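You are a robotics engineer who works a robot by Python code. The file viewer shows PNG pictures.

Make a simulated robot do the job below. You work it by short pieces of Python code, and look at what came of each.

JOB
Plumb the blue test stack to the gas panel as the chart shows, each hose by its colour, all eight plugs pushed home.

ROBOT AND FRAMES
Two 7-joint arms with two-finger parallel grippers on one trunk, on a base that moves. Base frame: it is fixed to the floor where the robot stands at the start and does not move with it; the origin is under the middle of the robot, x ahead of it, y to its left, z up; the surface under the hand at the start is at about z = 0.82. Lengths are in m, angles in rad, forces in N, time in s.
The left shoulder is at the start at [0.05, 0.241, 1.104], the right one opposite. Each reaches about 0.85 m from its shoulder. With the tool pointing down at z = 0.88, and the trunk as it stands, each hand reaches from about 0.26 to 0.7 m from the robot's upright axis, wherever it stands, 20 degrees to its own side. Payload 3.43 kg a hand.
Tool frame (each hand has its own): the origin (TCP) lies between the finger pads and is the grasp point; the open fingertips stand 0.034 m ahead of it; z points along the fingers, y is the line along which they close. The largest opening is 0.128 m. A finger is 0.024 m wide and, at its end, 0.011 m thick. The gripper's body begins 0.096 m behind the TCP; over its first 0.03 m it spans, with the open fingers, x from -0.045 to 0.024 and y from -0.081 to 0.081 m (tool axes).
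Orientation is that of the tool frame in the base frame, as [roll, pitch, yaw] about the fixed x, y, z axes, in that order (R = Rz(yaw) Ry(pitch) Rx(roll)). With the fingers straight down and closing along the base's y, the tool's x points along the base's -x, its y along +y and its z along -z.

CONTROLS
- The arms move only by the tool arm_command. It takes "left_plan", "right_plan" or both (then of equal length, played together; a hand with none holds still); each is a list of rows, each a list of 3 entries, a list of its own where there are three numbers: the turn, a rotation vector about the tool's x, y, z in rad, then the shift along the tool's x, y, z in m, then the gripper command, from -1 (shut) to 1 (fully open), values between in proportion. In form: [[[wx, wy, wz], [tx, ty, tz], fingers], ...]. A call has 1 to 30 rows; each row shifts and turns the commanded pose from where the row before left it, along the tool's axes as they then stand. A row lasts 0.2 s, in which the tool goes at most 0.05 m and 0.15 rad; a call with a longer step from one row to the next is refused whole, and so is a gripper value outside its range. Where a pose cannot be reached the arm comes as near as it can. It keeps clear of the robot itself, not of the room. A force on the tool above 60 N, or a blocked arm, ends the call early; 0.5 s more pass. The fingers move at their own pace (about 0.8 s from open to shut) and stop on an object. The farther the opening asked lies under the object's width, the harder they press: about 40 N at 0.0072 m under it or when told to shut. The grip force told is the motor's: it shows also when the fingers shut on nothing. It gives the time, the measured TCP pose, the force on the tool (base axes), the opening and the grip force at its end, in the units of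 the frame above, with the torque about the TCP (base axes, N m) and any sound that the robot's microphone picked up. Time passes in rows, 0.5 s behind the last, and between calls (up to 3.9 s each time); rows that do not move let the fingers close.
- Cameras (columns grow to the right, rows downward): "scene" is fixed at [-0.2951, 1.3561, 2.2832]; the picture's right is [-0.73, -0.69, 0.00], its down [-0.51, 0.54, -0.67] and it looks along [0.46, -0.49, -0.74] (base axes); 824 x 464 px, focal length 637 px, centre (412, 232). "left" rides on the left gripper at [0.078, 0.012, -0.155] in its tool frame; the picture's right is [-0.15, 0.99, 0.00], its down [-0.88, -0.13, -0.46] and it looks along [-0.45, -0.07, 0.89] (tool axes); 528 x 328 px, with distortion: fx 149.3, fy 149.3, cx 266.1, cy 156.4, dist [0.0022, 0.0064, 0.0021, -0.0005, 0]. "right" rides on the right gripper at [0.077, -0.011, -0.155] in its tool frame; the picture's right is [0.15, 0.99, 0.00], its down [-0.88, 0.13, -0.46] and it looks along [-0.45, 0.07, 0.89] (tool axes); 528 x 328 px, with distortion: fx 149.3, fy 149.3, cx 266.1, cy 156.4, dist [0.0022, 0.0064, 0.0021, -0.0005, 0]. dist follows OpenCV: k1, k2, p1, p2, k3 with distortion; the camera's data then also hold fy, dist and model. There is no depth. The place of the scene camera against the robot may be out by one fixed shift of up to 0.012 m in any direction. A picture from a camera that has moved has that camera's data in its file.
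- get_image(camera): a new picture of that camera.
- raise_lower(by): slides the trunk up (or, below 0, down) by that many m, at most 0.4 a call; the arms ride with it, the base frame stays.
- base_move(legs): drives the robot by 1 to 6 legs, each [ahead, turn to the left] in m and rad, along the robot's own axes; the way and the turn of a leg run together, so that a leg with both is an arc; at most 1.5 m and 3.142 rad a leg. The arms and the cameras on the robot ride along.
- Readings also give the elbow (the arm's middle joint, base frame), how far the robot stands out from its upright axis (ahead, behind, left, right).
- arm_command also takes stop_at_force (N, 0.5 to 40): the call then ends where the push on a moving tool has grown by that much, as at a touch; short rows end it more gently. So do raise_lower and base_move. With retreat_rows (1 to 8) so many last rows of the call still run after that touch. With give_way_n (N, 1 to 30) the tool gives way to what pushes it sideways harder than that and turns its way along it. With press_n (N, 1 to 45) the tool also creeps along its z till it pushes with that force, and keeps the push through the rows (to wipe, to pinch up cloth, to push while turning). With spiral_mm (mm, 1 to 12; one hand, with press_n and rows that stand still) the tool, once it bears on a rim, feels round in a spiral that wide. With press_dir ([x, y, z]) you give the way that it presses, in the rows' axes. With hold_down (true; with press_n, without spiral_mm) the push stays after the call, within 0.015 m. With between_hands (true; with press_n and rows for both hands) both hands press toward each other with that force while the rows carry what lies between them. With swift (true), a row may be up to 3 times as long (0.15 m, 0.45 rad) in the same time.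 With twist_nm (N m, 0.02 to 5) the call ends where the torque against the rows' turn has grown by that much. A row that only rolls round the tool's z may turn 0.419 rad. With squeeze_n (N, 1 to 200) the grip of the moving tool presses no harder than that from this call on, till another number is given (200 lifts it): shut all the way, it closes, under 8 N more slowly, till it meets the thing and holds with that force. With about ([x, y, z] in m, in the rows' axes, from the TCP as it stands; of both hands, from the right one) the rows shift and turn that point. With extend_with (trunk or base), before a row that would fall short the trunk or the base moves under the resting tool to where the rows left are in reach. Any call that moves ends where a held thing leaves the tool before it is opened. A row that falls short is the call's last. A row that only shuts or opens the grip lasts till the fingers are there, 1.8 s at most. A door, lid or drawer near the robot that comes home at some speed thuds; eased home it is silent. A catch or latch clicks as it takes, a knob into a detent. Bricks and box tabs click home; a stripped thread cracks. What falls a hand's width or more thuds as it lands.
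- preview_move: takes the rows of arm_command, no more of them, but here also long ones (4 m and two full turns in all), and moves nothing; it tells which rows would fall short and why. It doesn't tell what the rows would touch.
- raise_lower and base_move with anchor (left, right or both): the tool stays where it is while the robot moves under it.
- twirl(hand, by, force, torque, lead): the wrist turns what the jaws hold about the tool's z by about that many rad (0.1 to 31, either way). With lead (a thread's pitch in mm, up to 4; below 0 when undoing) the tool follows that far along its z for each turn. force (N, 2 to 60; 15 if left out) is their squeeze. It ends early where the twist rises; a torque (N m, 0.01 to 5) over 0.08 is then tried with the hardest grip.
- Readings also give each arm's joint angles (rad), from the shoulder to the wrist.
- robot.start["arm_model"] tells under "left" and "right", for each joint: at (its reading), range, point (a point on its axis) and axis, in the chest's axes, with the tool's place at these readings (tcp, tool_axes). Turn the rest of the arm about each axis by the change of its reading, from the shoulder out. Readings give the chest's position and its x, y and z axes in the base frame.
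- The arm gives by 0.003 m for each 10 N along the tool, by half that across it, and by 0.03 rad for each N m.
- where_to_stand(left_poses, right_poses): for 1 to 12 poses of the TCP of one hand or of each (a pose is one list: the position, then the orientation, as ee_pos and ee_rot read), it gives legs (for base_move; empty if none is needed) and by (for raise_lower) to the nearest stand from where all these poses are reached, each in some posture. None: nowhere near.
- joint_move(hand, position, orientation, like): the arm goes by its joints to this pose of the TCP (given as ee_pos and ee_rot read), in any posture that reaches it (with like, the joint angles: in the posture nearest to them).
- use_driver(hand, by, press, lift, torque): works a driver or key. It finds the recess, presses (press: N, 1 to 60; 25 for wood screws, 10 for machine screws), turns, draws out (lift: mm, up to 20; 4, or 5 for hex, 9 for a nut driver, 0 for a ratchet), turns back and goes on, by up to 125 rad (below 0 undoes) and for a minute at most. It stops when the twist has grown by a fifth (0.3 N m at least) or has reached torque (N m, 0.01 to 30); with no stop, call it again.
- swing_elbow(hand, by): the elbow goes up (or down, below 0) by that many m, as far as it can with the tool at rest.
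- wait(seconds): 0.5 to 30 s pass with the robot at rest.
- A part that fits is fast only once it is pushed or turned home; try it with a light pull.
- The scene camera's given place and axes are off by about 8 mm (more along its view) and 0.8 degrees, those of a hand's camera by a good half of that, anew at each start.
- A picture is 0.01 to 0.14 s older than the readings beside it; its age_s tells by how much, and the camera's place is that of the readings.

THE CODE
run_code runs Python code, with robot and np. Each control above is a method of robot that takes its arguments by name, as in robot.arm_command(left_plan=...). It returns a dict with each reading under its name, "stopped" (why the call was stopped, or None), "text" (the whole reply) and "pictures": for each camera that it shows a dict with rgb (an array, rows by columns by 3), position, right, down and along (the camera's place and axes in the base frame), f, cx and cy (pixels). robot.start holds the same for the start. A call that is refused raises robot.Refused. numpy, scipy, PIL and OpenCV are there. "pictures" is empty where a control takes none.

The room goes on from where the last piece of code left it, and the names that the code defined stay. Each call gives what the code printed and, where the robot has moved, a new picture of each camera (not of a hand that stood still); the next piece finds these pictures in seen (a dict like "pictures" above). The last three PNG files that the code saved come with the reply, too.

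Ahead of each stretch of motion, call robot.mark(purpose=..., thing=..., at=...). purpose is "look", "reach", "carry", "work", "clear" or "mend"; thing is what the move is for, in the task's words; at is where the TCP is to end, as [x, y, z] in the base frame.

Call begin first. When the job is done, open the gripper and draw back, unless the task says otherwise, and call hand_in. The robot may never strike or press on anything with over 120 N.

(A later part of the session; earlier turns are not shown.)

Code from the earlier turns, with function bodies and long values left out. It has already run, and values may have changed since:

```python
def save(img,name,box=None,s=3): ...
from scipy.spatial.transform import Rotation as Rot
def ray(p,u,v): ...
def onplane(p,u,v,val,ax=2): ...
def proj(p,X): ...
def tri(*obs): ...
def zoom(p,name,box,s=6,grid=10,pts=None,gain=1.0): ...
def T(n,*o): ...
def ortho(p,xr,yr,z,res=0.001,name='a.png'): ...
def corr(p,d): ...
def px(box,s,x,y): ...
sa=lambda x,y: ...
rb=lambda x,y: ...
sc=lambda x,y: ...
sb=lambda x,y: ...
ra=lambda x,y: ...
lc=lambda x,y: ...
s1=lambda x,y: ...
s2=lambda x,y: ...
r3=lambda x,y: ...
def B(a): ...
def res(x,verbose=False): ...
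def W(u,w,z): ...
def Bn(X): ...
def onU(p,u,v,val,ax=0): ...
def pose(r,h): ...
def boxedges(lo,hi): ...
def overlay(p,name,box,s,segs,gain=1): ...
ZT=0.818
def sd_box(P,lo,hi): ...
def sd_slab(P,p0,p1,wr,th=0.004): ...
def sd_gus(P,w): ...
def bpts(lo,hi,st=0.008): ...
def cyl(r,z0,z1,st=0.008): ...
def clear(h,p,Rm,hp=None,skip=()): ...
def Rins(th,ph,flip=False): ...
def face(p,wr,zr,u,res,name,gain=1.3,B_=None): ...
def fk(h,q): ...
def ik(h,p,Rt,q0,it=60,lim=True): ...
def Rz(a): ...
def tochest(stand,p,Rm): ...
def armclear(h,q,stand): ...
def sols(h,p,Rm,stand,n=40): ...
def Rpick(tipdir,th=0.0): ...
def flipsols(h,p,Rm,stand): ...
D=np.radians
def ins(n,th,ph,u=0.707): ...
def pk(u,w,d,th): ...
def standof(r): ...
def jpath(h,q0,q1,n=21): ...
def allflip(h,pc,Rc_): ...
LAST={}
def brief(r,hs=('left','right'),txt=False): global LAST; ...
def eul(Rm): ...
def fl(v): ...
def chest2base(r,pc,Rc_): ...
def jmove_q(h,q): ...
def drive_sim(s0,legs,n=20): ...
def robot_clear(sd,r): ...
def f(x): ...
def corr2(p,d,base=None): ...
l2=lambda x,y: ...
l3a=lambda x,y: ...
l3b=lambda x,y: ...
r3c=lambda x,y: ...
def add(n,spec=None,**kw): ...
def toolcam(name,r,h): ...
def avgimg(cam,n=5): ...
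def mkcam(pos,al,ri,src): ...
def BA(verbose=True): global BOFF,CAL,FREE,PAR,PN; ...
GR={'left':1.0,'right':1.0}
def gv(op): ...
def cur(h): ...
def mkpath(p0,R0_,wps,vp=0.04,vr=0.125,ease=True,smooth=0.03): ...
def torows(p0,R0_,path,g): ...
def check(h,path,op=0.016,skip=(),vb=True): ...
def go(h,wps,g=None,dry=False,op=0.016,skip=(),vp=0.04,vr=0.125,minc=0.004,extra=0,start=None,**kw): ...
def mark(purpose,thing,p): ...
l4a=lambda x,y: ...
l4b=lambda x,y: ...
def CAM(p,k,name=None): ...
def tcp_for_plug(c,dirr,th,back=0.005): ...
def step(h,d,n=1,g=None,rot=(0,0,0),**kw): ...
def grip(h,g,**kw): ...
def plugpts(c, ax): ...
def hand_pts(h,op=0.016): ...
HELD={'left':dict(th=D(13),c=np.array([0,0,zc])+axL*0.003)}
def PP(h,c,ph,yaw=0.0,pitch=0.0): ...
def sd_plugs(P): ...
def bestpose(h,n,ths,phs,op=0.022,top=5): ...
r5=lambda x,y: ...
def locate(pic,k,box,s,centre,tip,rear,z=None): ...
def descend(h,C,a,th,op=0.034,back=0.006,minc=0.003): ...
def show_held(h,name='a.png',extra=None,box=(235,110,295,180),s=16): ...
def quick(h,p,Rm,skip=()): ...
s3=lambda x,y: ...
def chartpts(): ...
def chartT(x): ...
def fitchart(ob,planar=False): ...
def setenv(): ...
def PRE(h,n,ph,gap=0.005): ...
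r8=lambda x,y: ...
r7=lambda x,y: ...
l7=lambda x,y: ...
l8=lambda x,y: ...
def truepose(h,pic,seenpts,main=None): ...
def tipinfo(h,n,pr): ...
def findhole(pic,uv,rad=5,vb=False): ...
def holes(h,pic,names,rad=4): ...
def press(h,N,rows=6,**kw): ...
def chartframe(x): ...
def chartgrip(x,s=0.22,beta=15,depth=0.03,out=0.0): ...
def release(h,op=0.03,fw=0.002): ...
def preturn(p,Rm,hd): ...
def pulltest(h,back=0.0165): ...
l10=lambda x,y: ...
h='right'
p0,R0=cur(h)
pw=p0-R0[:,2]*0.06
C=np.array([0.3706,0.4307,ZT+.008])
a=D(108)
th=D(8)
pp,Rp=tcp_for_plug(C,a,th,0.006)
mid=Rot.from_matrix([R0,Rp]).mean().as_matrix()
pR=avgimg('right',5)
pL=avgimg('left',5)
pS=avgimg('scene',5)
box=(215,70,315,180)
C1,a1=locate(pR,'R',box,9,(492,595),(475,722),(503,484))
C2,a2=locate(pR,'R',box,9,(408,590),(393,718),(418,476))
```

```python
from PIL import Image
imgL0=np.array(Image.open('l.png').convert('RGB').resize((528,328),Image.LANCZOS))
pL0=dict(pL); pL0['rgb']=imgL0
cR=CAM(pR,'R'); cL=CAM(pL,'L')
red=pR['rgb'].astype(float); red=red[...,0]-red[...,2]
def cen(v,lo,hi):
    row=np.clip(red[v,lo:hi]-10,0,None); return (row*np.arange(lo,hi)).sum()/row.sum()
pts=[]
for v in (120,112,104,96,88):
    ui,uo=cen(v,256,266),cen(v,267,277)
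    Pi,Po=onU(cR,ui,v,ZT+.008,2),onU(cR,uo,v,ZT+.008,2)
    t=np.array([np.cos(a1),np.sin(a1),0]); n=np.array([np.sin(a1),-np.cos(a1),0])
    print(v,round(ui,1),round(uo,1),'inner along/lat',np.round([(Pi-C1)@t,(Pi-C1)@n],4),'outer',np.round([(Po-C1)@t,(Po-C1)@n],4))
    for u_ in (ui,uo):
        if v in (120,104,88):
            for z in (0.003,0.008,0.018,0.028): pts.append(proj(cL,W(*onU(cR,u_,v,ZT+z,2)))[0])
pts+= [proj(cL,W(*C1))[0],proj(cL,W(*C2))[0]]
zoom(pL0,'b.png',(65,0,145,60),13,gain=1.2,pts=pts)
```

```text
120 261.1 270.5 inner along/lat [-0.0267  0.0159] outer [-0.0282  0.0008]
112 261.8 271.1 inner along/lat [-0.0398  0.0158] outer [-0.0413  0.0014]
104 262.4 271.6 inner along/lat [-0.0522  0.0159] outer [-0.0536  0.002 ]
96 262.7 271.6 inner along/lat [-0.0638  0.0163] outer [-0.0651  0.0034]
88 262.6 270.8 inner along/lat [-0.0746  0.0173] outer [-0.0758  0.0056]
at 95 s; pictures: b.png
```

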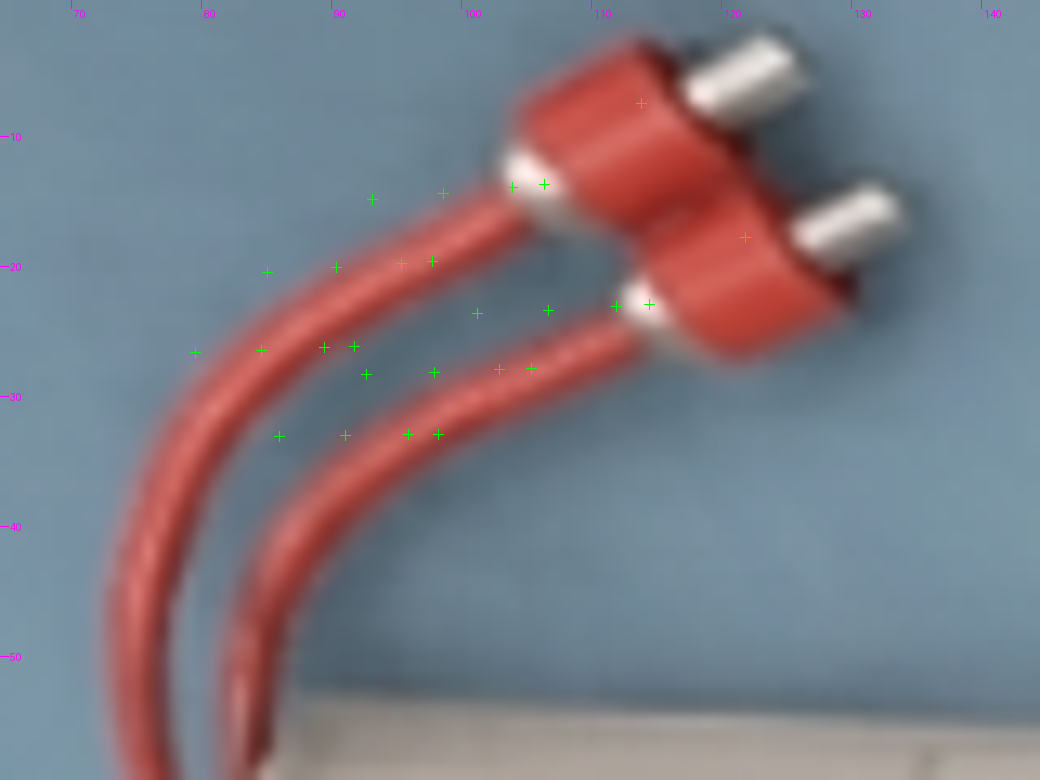

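```python
t=np.array([np.cos(a1),np.sin(a1),0]); n=np.array([np.sin(a1),-np.cos(a1),0]); op=0.0227
def sw(al,face,ht):
    p,Rm=tcp_for_plug(C1+t*al+n*(face-op/2),D(110),th,0.0); return p+[0,0,ht],Rm
wps=[sw(-0.062,0.013,0.024),sw(-0.062,0.0125,0.014),sw(-0.062,0.0115,0.0138),sw(-0.060,-0.008,0.0135)]
mark('reach','red hose plug',wps[-1][0])
p0,R0=cur(h)
path=mkpath(p0,R0,wps[:1],0.03)+[wps[1],wps[2]]+mkpath(*wps[2],wps[3:],0.008,ease=False)
check(h,path,op,[('fing','table')])
rows=torows(p0,R0,path,GR[h]); print(robot.preview_move(right_plan=rows)['text'][:100])
r=robot.arm_command(right_plan=rows); brief(r,(h,)); print(cur(h)[0]-wps[-1][0])
pR=avgimg('right',5); zoom(pR,'a.png',(215,90,315,200),9,gain=1.2); pL=avgimg('left',5); zoom(pL,'b.png',(65,0,145,60),13,gain=1.2)
```

```text
n 8 hand (0.0334, 'fing', 'chart', 3) arm (0.127, 'chart', 3) ikerr 0.0001 q [ 1.23  0.33 -1.61  2.21  1.24 -1.5  -0.12] el [0.43 0.04 1.09]
every row is in reach
| right joints allow a turn about the tool's z of: [3.316, -2.967]
t 97.5 stand [ 0.1249  0.3838 -0.071   1.1873]
right p [0.3713 0.3666 0.8675] F [ 0.2 -0.2 -0.2] M [-0.01 -0.03 -0.02] w 0.0227 g 0.0 q [ 1.23  0.32 -1.61  2.21  1.24 -1.51 -0.12] el [0.434 0.042 1.087]
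[-0.0012  0.0002 -0.0003]
at 98 s; pictures: scene, right, a.png, b.png
```

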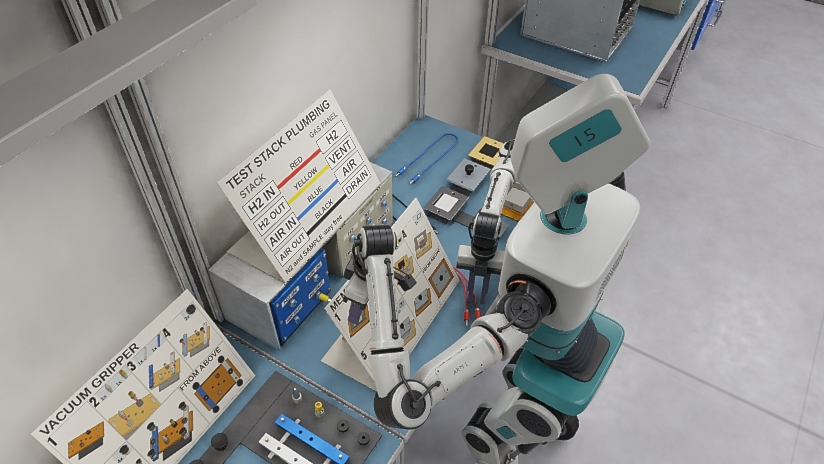

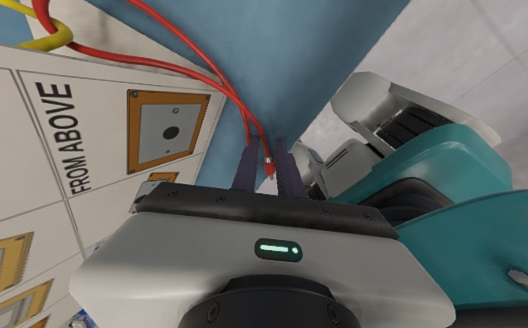

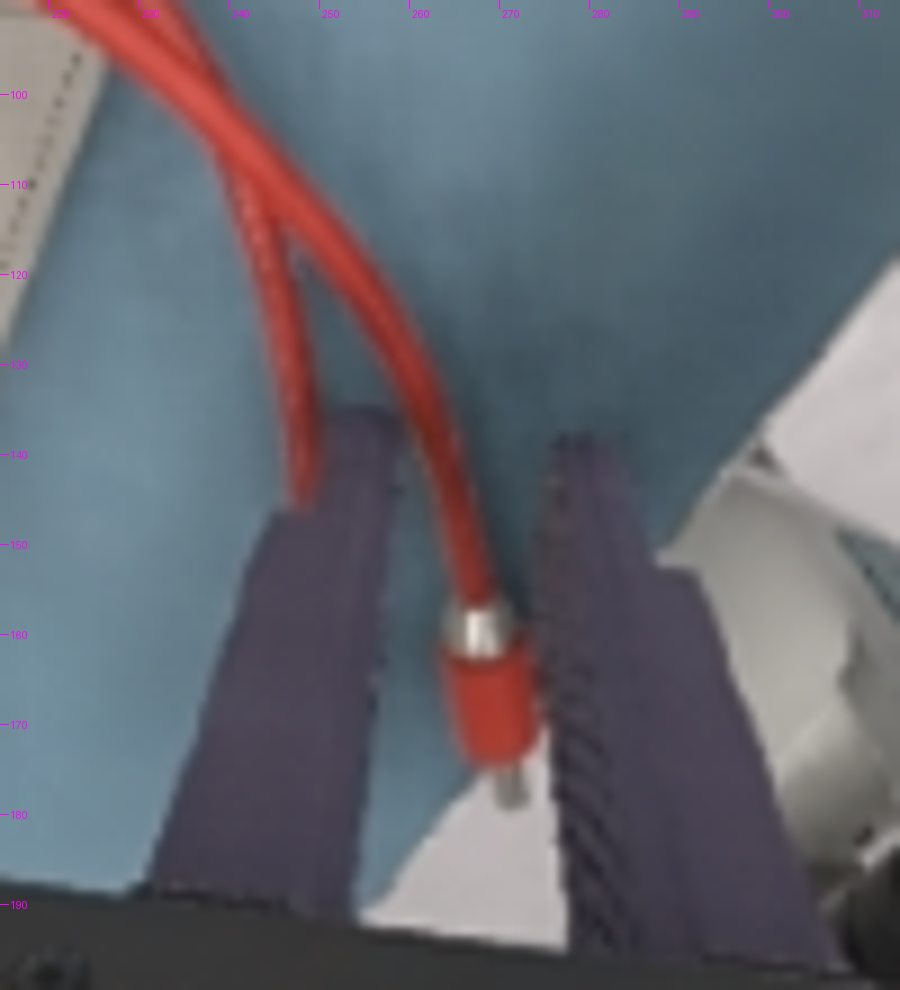

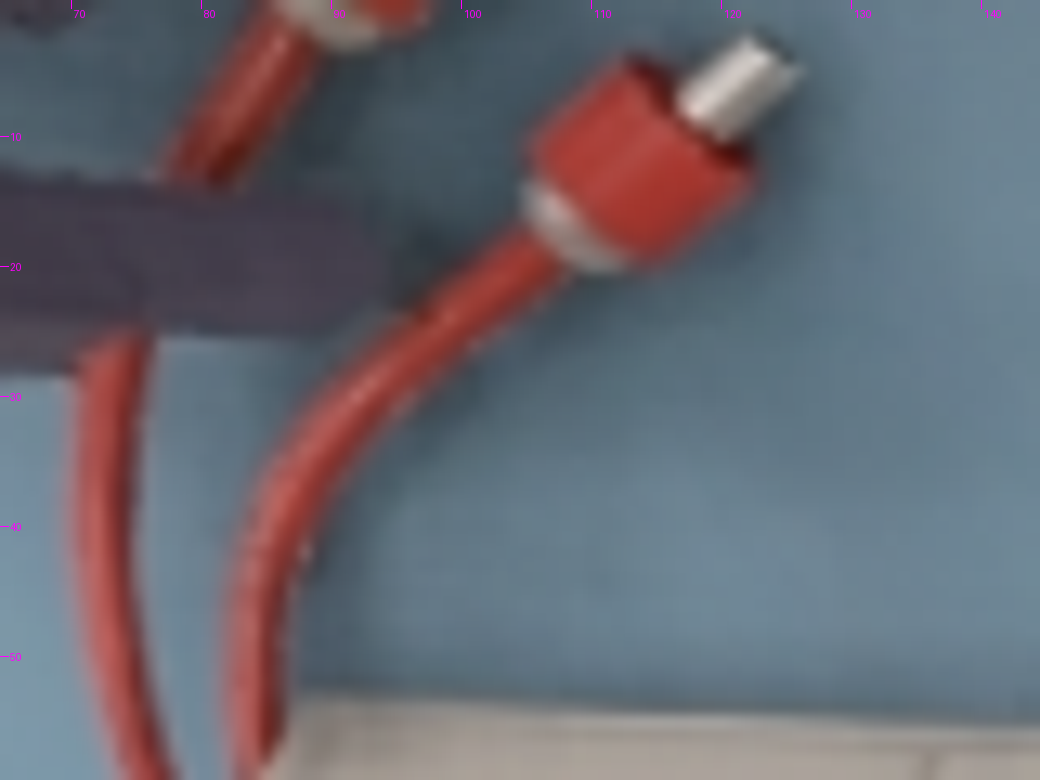

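```python
box=(215,90,315,200)
C1n,a1n=locate(pR,'R',box,9,(492,708),(511,803),(477,607))
bl=(65,0,145,60)
Ci,ai=locate(pL,'L',bl,13,(640,162),(775,55),(555,237))
Ci0,ai0=locate(pL0,'L',bl,13,(733,268),(885,205),(635,322))
Ci=Ci+C2-Ci0
t=np.array([np.cos(a1n),np.sin(a1n),0]); n=np.array([np.sin(a1n),-np.cos(a1n),0])
print('inner',Ci,'rel along/lat',(Ci-C1n)@t,(Ci-C1n)@n)
cR=CAM(pR,'R')
for xy,z in (((300,480),0.008),((285,330),0.008)):
    P=onU(cR,*px(box,9,*xy),ZT+z,2); print((P-C1n)@t,(P-C1n)@n)
pS=avgimg('scene',5); zoom(pS,'c.png',(445,275,500,335),14,gain=1.2)
```

```text
centre [0.3404 0.4132 0.8269] dir 127.38382754672092 tip-centre 0.0241241101007628 centre-rear 0.02291976756799256
centre [0.3737 0.4287 0.8269] dir 116.8080919231318 tip-centre 0.031100372600121644 centre-rear 0.0212111948863124
centre [0.3856 0.4353 0.8269] dir 109.54980701628243 tip-centre 0.0298597210298658 centre-rear 0.02113552345747082
inner [0.3698 0.4328 0.8269] rel along/lat -0.00226350670920752 0.035353864042390784
-0.05191317276239482 0.02468146875242837
-0.07802946950034582 0.021273344263079585
at 98 s; pictures: c.png
```

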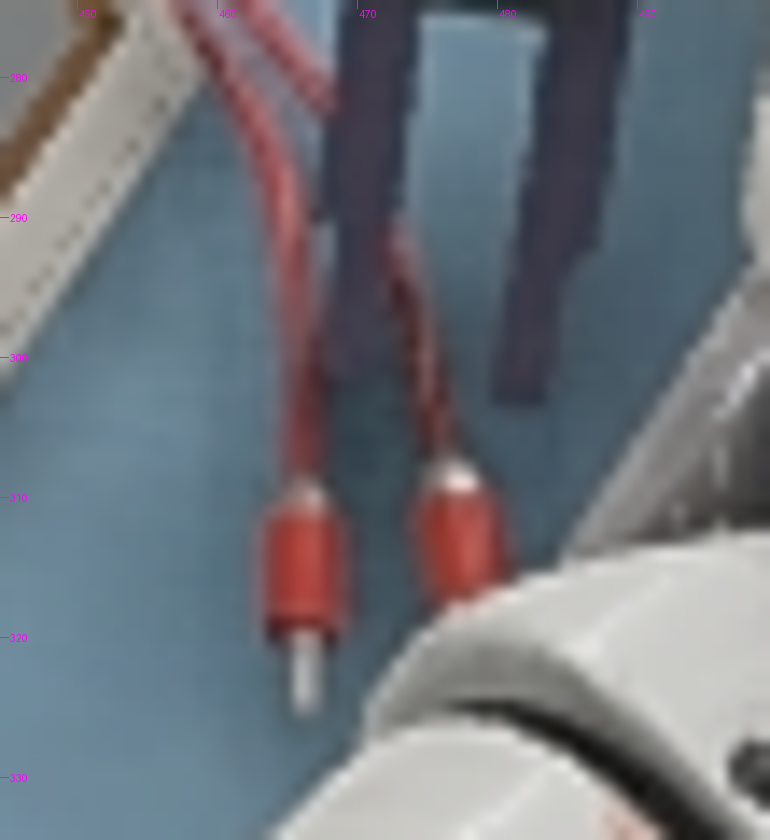

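```python
C1n=C1n-t*0.0025; a1n=D(126)
p,Rm=tcp_for_plug(C1n,a1n,th,0.006)
mark('reach','red hose plug',p)
r=go(h,[(p+[0,0,0.013]-t*0.015,Rm),(p+[0,0,0.006],Rm)],op=0.0227,skip=[('fing','table')],vp=0.02)
pR=avgimg('right',5); zoom(pR,'a.png',(235,100,295,170),14,gain=1.2)
Cc=locate(pR,'R',(235,100,295,170),14,(430,500),(430,700),(430,300))
```

```text
n 5 hand (0.0554, 'fing', 'chart', 0) arm (0.134, 'chart', 4) ikerr 0.0002 q [ 1.23  0.17 -1.65  2.13  1.25 -1.5  -0.3 ] el [0.44 0.09 1.08]
| right joints allow a turn about the tool's z of: [3.491, -2.793]
t 99.0 stand [ 0.1249  0.3838 -0.071   1.1873]
right p [0.3478 0.4034 0.8602] F [-0.3 -0.3 -0.6] M [-0.02  0.02  0.  ] w 0.0227 g 0.1 q [ 1.23  0.17 -1.65  2.13  1.26 -1.51 -0.31] el [0.444 0.089 1.082]
err [ 0.2  0.2 -0.1] mm [-0.2   0.11  0.17] deg
centre [0.3561 0.3983 0.8269] dir 134.99395108539318 tip-centre 0.02302172867155684 centre-rear 0.020370103392026388
at 99 s; pictures: scene, right, a.png
```

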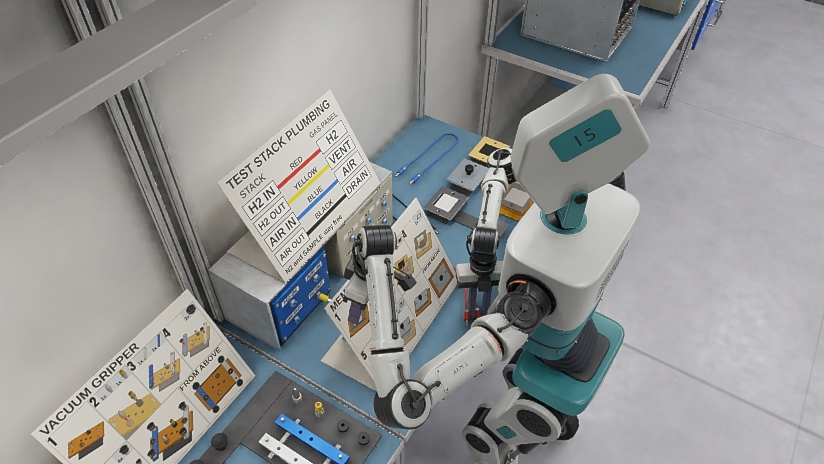

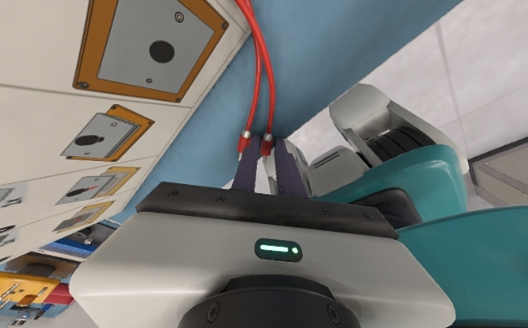

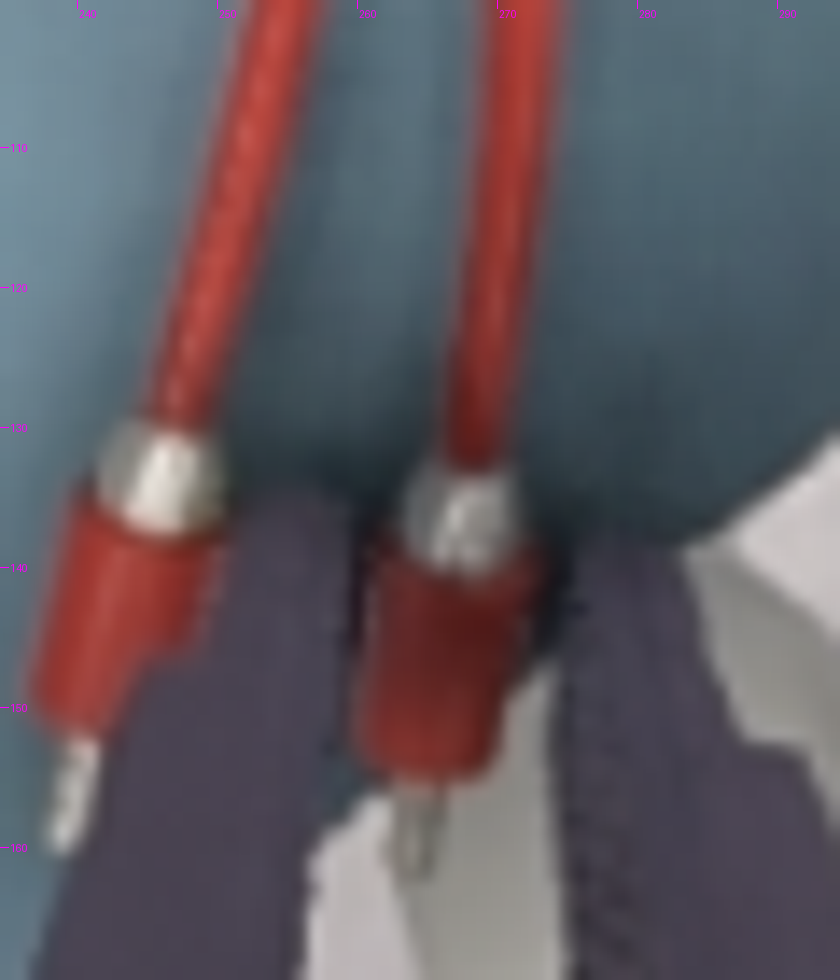

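```python
bx=(235,100,295,170)
Co,ao=locate(pR,'R',bx,14,(447,650),(413,872),(470,470))
Ci,ai=locate(pR,'R',bx,14,(127,608),(66,845),(172,435))
print(Co-C1n)
```

```text
centre [0.3429 0.409  0.8269] dir 128.3110544823862 tip-centre 0.02866001871153519 centre-rear 0.020340760015643673
centre [0.3688 0.4287 0.8269] dir 117.92025422109052 tip-centre 0.03126179364886138 centre-rear 0.01999916684262048
[ 0.001  -0.0021  0.    ]
at 99 s; pictures: none, as the robot has not moved
```

```python
def touchgrip(h,C,a,th,back=0.006):
    p,Rm=tcp_for_plug(C,a,th,back); p0,_=cur(h); d=p-p0; d[2]=-0.002
    Rp=cur(h)[1]
    rows=[[[0,0,0],fl(Rp.T@d),GR[h]]]+[[[0,0,0],fl(Rp.T@np.array([0,0,-0.003])),GR[h]]]*3
    r=robot.arm_command(**{h+'_plan':rows},stop_at_force=2.5); brief(r,(h,)); print('dz',cur(h)[0]-p)
    ax=np.array([-np.cos(th),0,np.sin(th)]); zc=0.034-(0.008-0.012*np.sin(abs(th)))/np.cos(th)
    HELD[h]=dict(th=th,c=np.array([0,0,zc])+ax*back)
    return grip(h,-1)
r=touchgrip(h,Co,D(126),th)
pR=show_held(h)
```

```text
STOPPED: stopped in row 4 (right hand): the force on the tool changed by as much as was asked; the commanded pose now lies on the row's line, as far along as the tool got
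| right joints allow a turn about the tool's z of: [3.491, -2.793]
| stopped in row 4 (right hand): the force on the tool changed by as much as was asked; the commanded pose now lies on the row's line, as far along as the tool got
t 100.3 stand [ 0.1249  0.3838 -0.071   1.1873]
right p [0.3484 0.4028 0.8569] F [0.2 0.2 0.7] M [-0.04 -0.02  0.02] w 0.0227 g 0.0 q [ 1.22  0.18 -1.66  2.13  1.24 -1.5  -0.32] el [0.445 0.083 1.081]
dz [-0.0003  0.0018  0.0026]
| right joints allow a turn about the tool's z of: [3.491, -2.793]
t 100.8 stand [ 0.1249  0.3839 -0.071   1.1873]
right p [0.3484 0.4028 0.8569] F [ 1.2 -0.1 -0.1] M [ 0.   -0.03 -0.02] w 0.0146 g 39.9 q [ 1.22  0.18 -1.66  2.13  1.24 -1.5  -0.32] el [0.445 0.083 1.081]
at 101 s; pictures: scene, right, a.png
```

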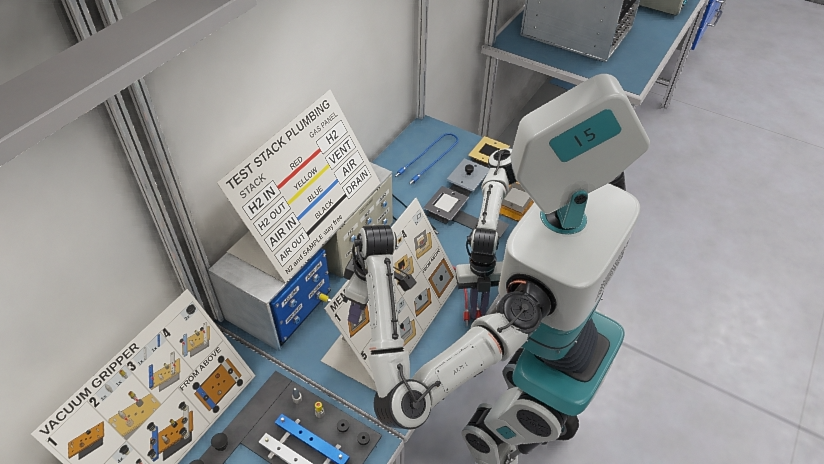

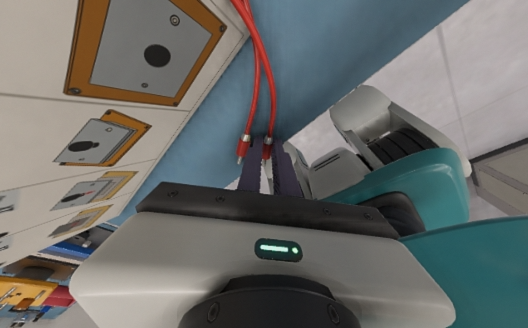

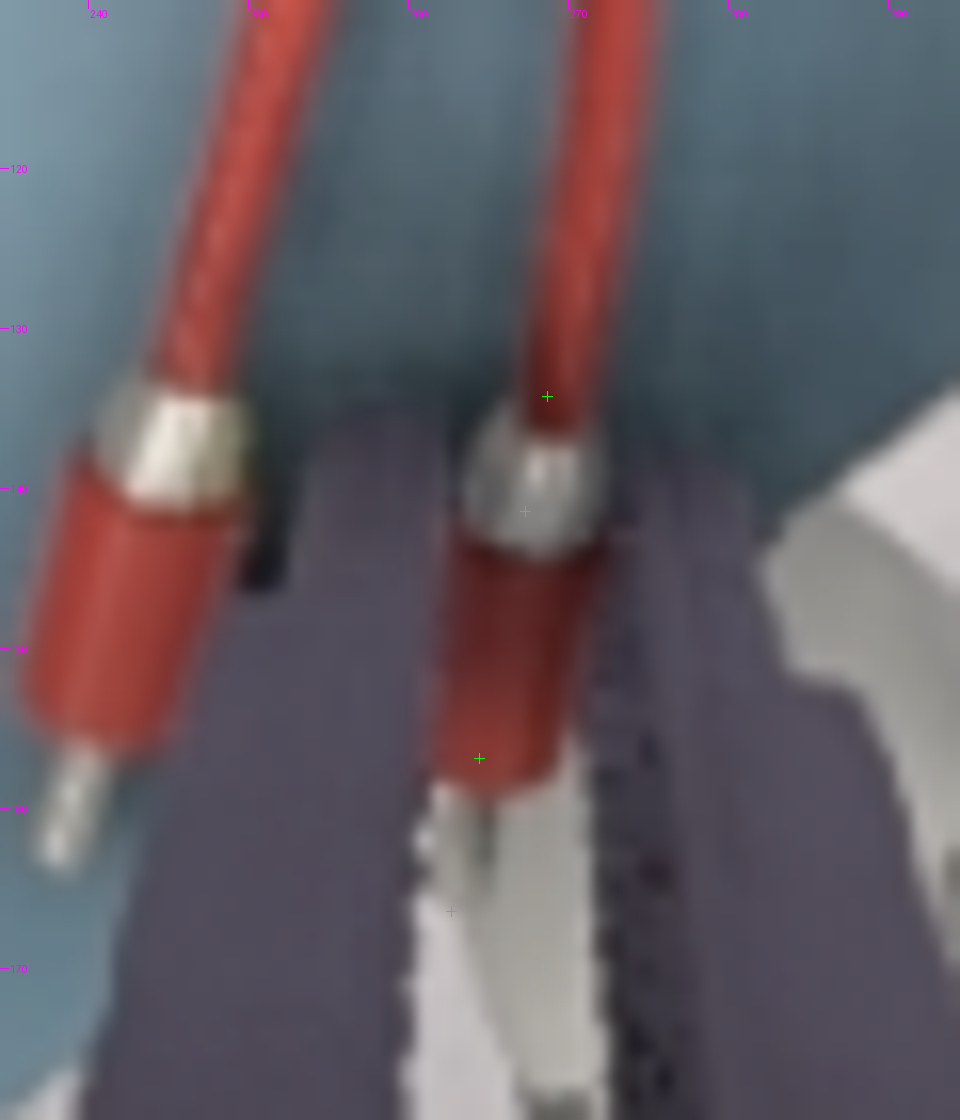

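```python
HELD[h]['c']=HELD[h]['c']+np.array([0.001,0,0])
bestpose(h,'H2',[8,13],[-30,-20,-10,0,10,20],op=0.026)
wps=[PP(h,(0.35,0.39,0.88),0,126,0),PP(h,(0.41,0.29,0.98),0,100,-5),PP(h,(0.53,0.24,1.06),0,55,-15),PP(h,(0.67,0.28,1.09),0,10,-25)]
go(h,wps,skip=[('fing','table')],dry=True,vp=0.03,vr=0.11)
go(h,wps+[PP(h,(0.71,0.42,1.085),0,0,-25),PP(h,(0.685,0.438,1.03),0,0,-12),PP(h,(0.685,0.438,0.945),0,0,-4)],skip=[('fing','table')],dry=True,vp=0.045,vr=0.14)
```

```text
H2 [(0.0202, 8, 0, 'body', 'pchart'), (0.0178, 8, 10, 'body', 'pchart'), (0.0163, 8, -10, 'cam', 'chart'), (0.0157, 13, 0, 'cam', 'chart'), (0.0128, 13, 10, 'cam', 'chart')]
n 23 hand (0.039, 'fing', 'chart', 18) arm (0.138, 'chart', 0) ikerr 0.0 q [ 1.64  0.51 -1.26  1.83  1.22 -1.6   1.03] el [ 0.43 -0.01  1.21]
NOT RUN: every row is in reach
n 24 hand (0.0254, 'body', 'chart', 22) arm (0.026, 'gusR', 23) ikerr 0.0 q [ 1.51 -0.16 -1.4   1.    1.24 -1.58  1.06] el [0.46 0.19 1.17]
NOT RUN: every row is in reach
at 101 s; pictures: scene
```

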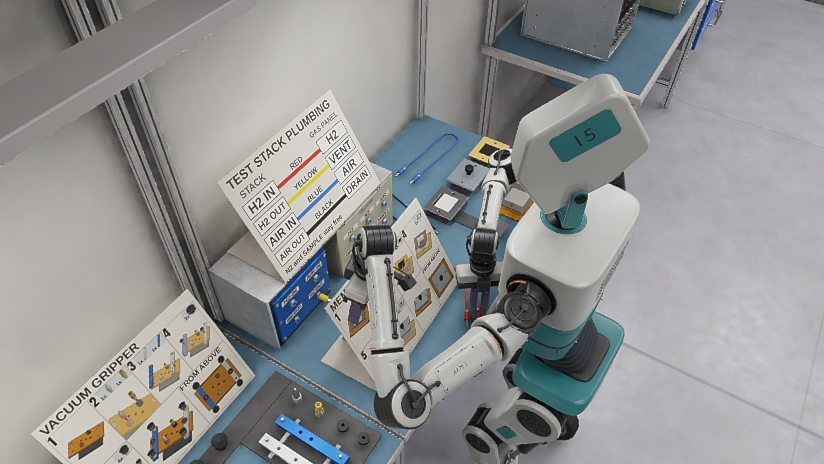

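```python
mark('carry','red hose plug to panel H2',PRE(h,'H2',0,0.009)[0])
r=go(h,wps,skip=[('fing','table')],vp=0.03,vr=0.11)
pS=avgimg('scene',4); pL=avgimg('left',4); pR=avgimg('right',4)
zoom(pS,'a.png',(310,130,510,350),5,gain=1.2); save(pL['rgb'],'l.png',None,3); save(pR['rgb'],'r.png',None,3)
```

```text
n 23 hand (0.039, 'fing', 'chart', 18) arm (0.138, 'chart', 0) ikerr 0.0 q [ 1.64  0.51 -1.26  1.83  1.22 -1.6   1.03] el [ 0.43 -0.01  1.21]
| right joints allow a turn about the tool's z of: [2.269, -4.014]
t 106.0 stand [ 0.1247  0.3847 -0.071   1.1858]
right p [0.6538 0.2747 1.1078] F [-0.5  0.1  0. ] M [ 0.03 -0.01  0.04] w 0.0146 g 40.2 q [ 1.64  0.52 -1.26  1.83  1.22 -1.59  1.01] el [ 0.426 -0.015  1.209]
err [ 3.2 -1.9 -3.4] mm [0.19 0.21 0.15] deg
at 108 s; pictures: scene, right, a.png, l.png, r.png
```

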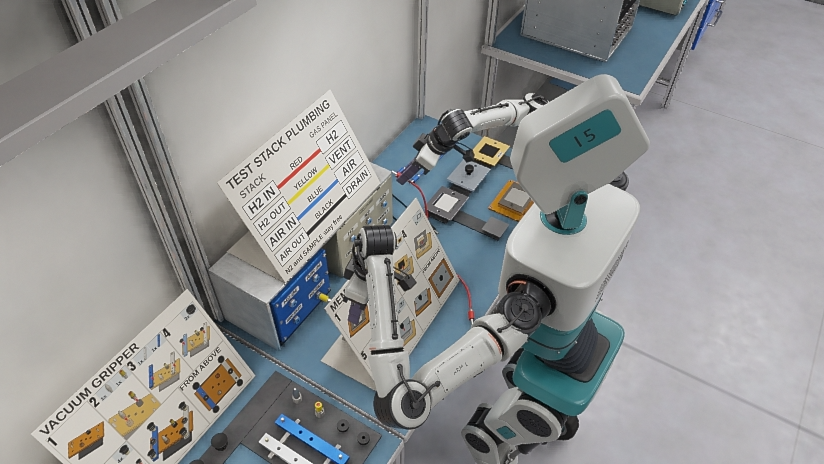

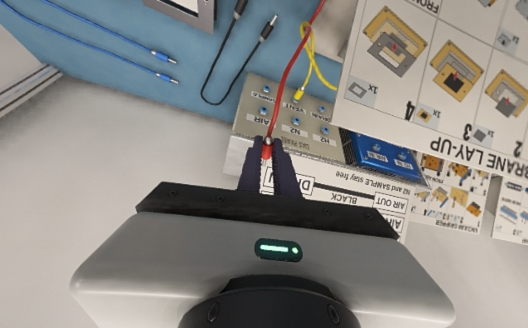

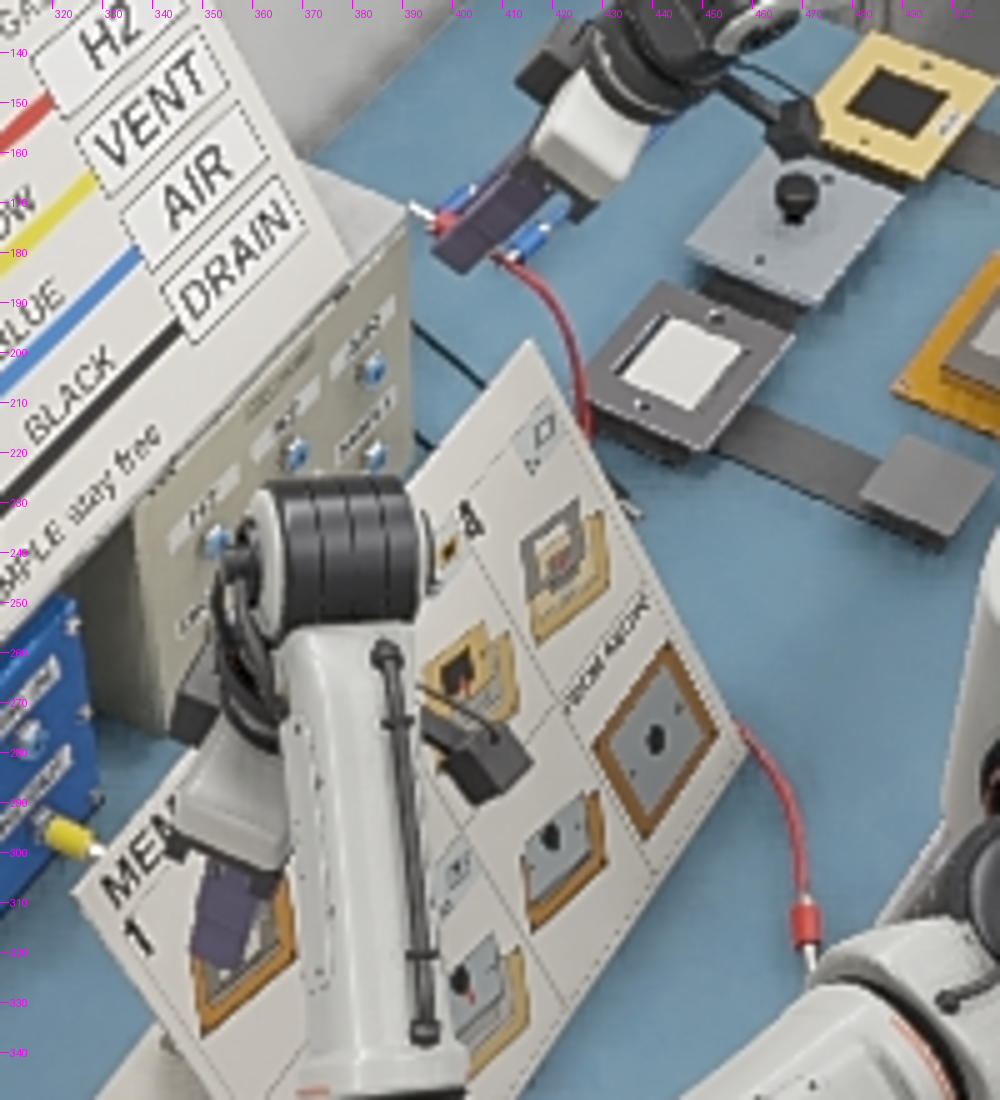

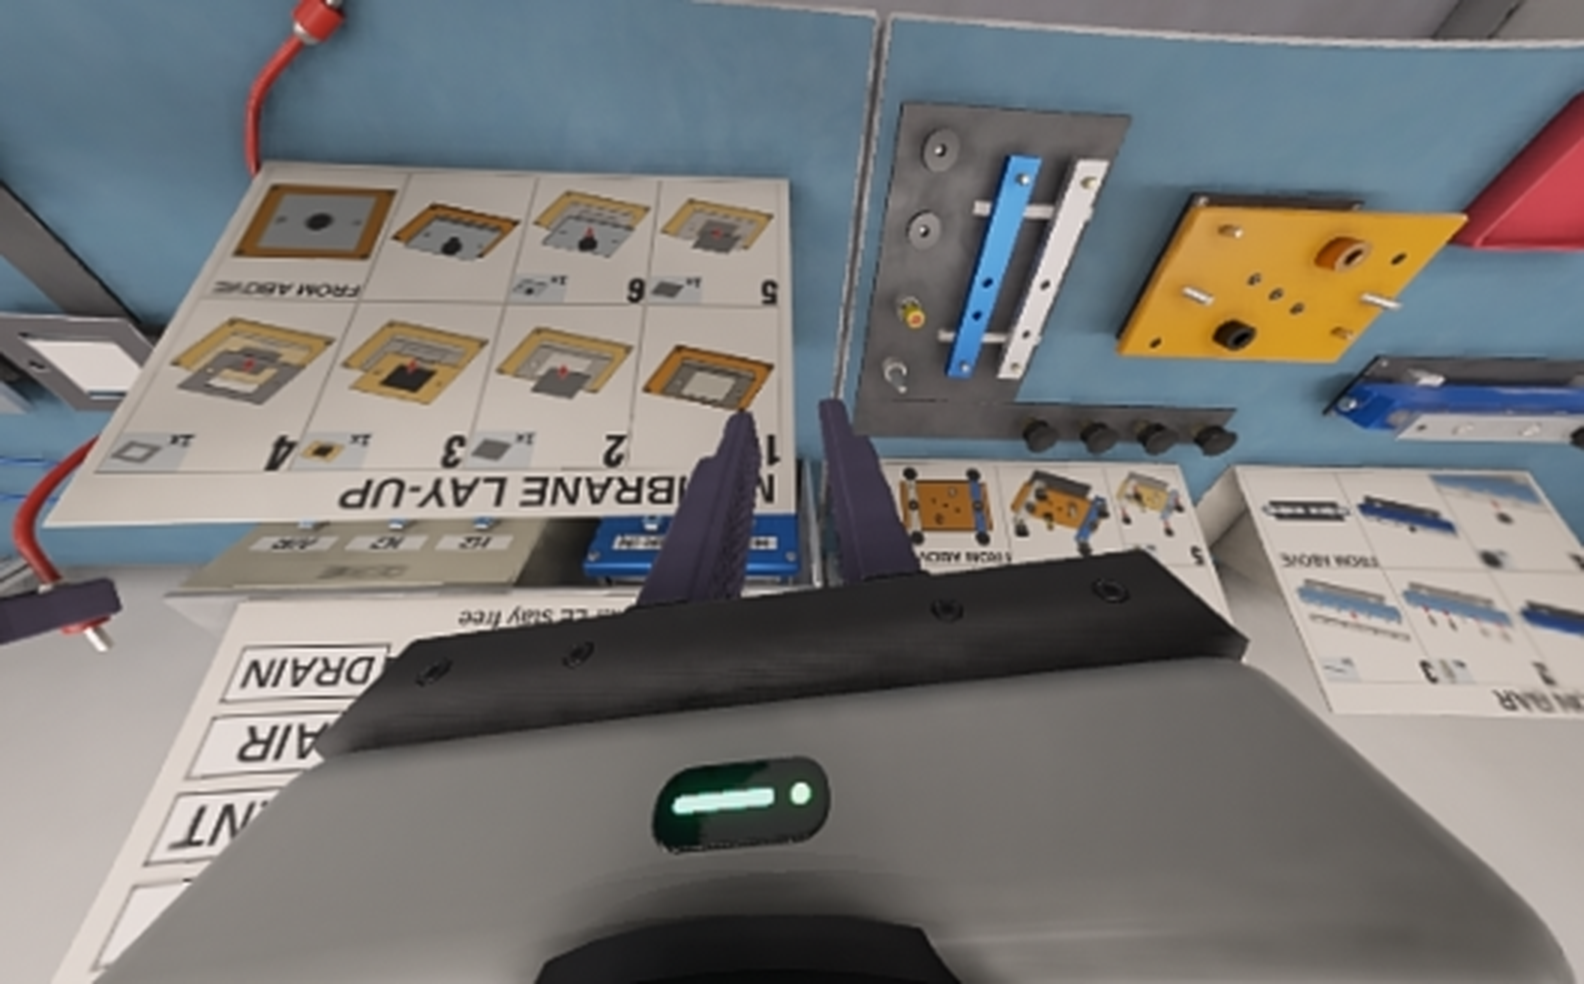

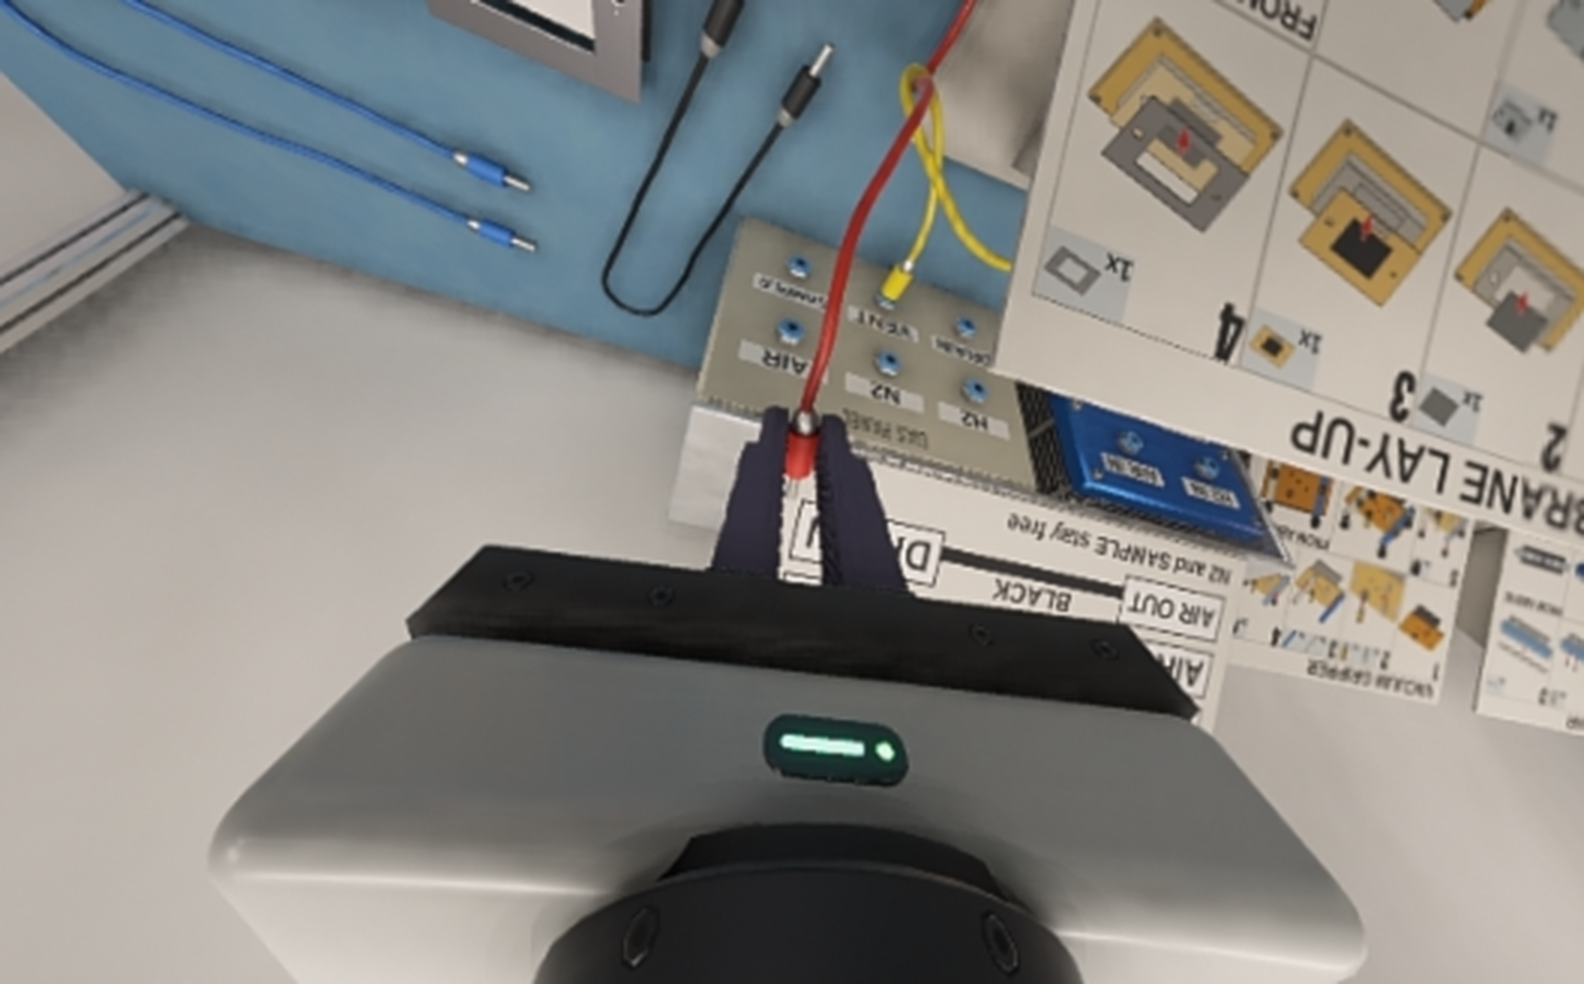

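```python
zoom(pR,'a.png',(270,0,360,110),9,gain=1.4)
zoom(pS,'b.png',(380,155,430,205),18,gain=1.2,pts=proj(CAM(pS,'S'),np.array([W(*(cur(h)[0]+cur(h)[1]@q)) for q in plugpts(HELD[h]['c'],np.array([-np.cos(th),0,np.sin(th)]))])))
pic=show_held(h,'c.png')
```

```text
at 109 s; pictures: a.png, b.png, c.png
```

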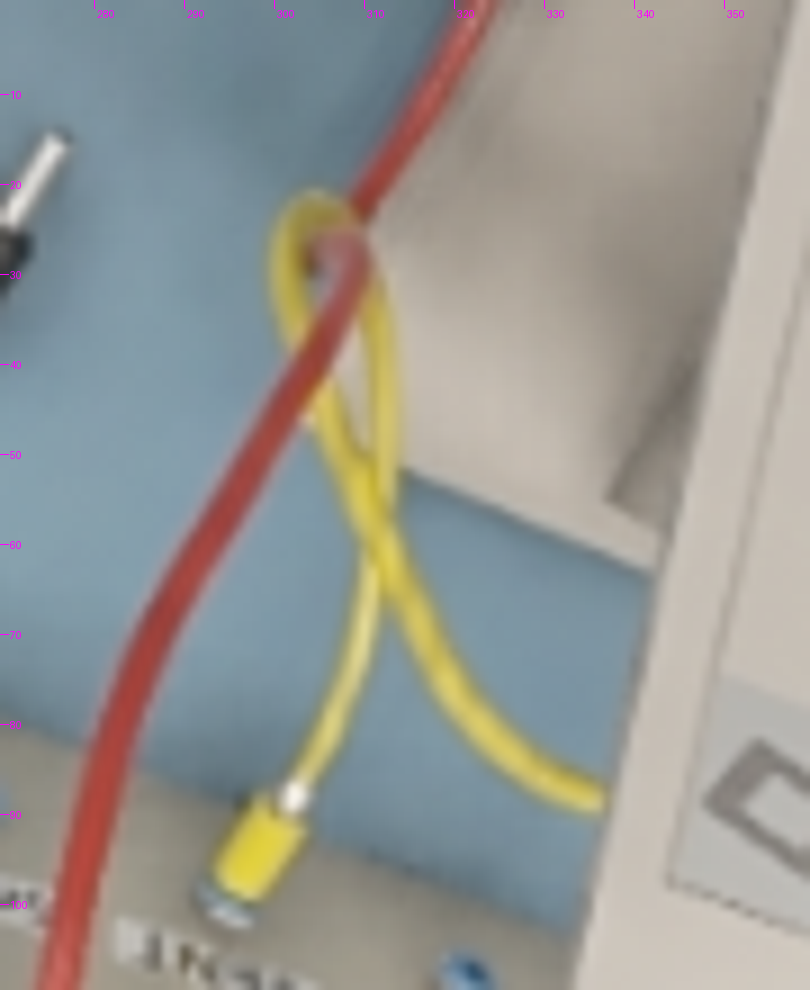

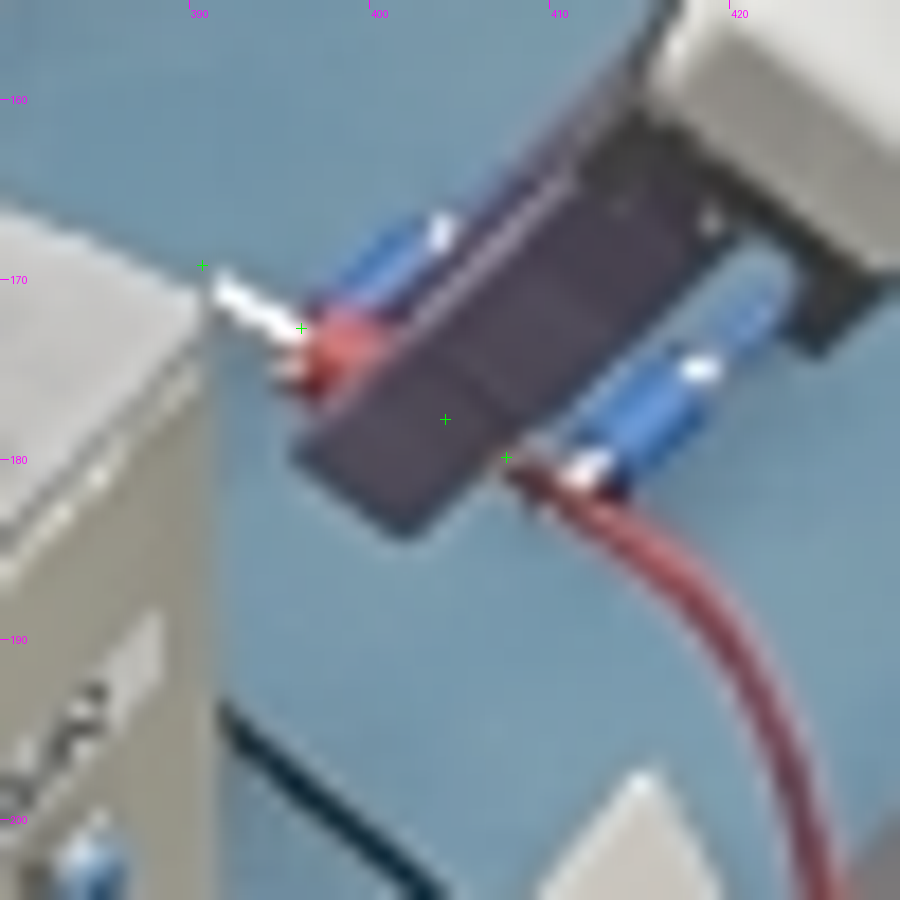

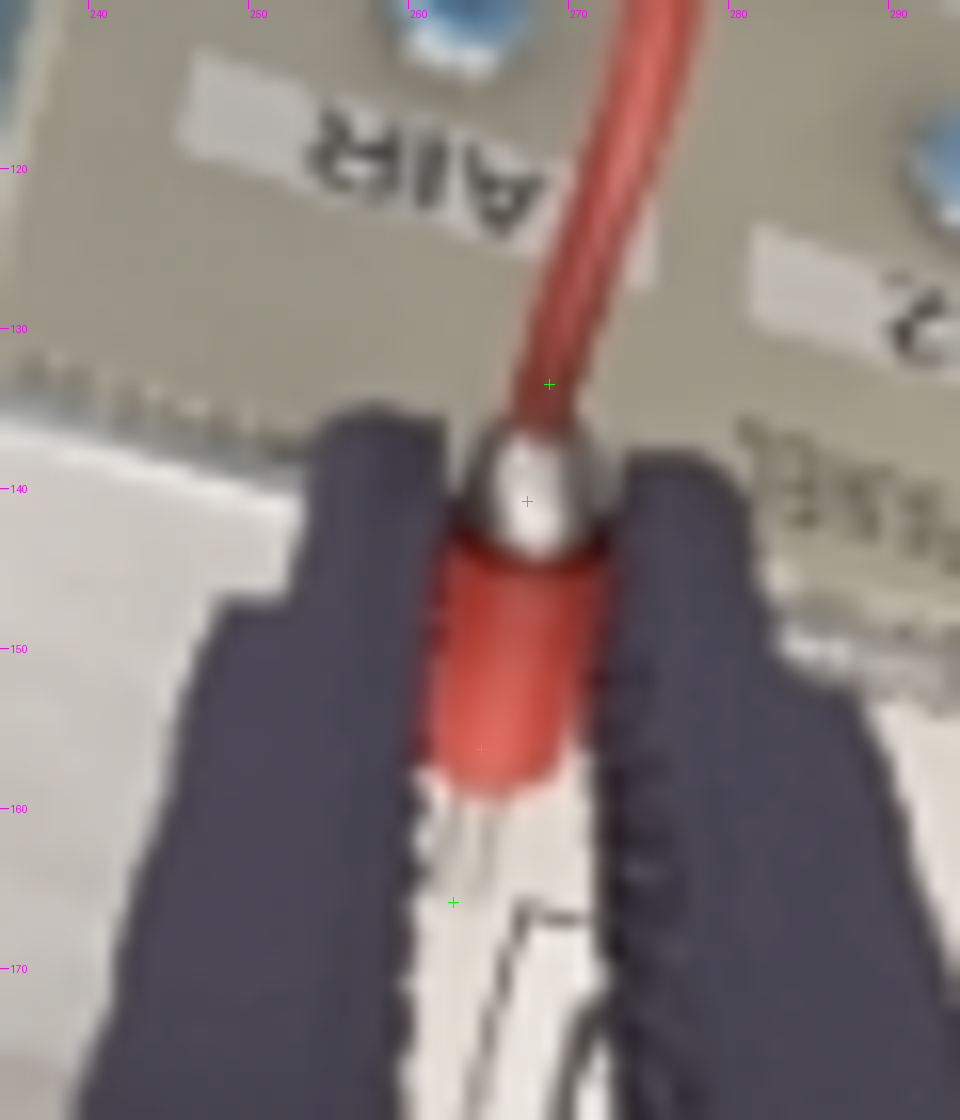

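```python
pR1=pR
r=go(h,[PP(h,(0.71,0.36,1.085),0,0,-25),PP(h,(0.70,0.42,1.06),0,0,-20),PP(h,(0.687,0.438,1.025),0,0,-10)],vp=0.025,vr=0.1)
pS=avgimg('scene',4); pR=avgimg('right',4)
zoom(pS,'a.png',(310,130,510,350),5,gain=1.2); save(pR['rgb'],'r.png',None,3); pic=show_held(h,'c.png')
```

```text
n 10 hand (0.0322, 'fing', 'house', 7) arm (0.055, 'gusR', 9) ikerr 0.0 q [ 1.64 -0.13 -1.35  1.1   1.24 -1.66  1.11] el [0.46 0.18 1.21]
| right joints allow a turn about the tool's z of: [1.92, -4.014]
t 111.4 stand [ 0.1242  0.3836 -0.071   1.1879]
right p [0.672  0.4393 1.0511] F [-0.8 -0.4 -0.5] M [ 0.01 -0.02 -0.04] w 0.0146 g 39.9 q [ 1.62 -0.13 -1.33  1.1   1.23 -1.67  1.11] el [0.467 0.178 1.206]
err [-1.5  1.3  0.6] mm [0.09 0.24 0.  ] deg
at 111 s; pictures: scene, right, a.png, r.png, c.png
```

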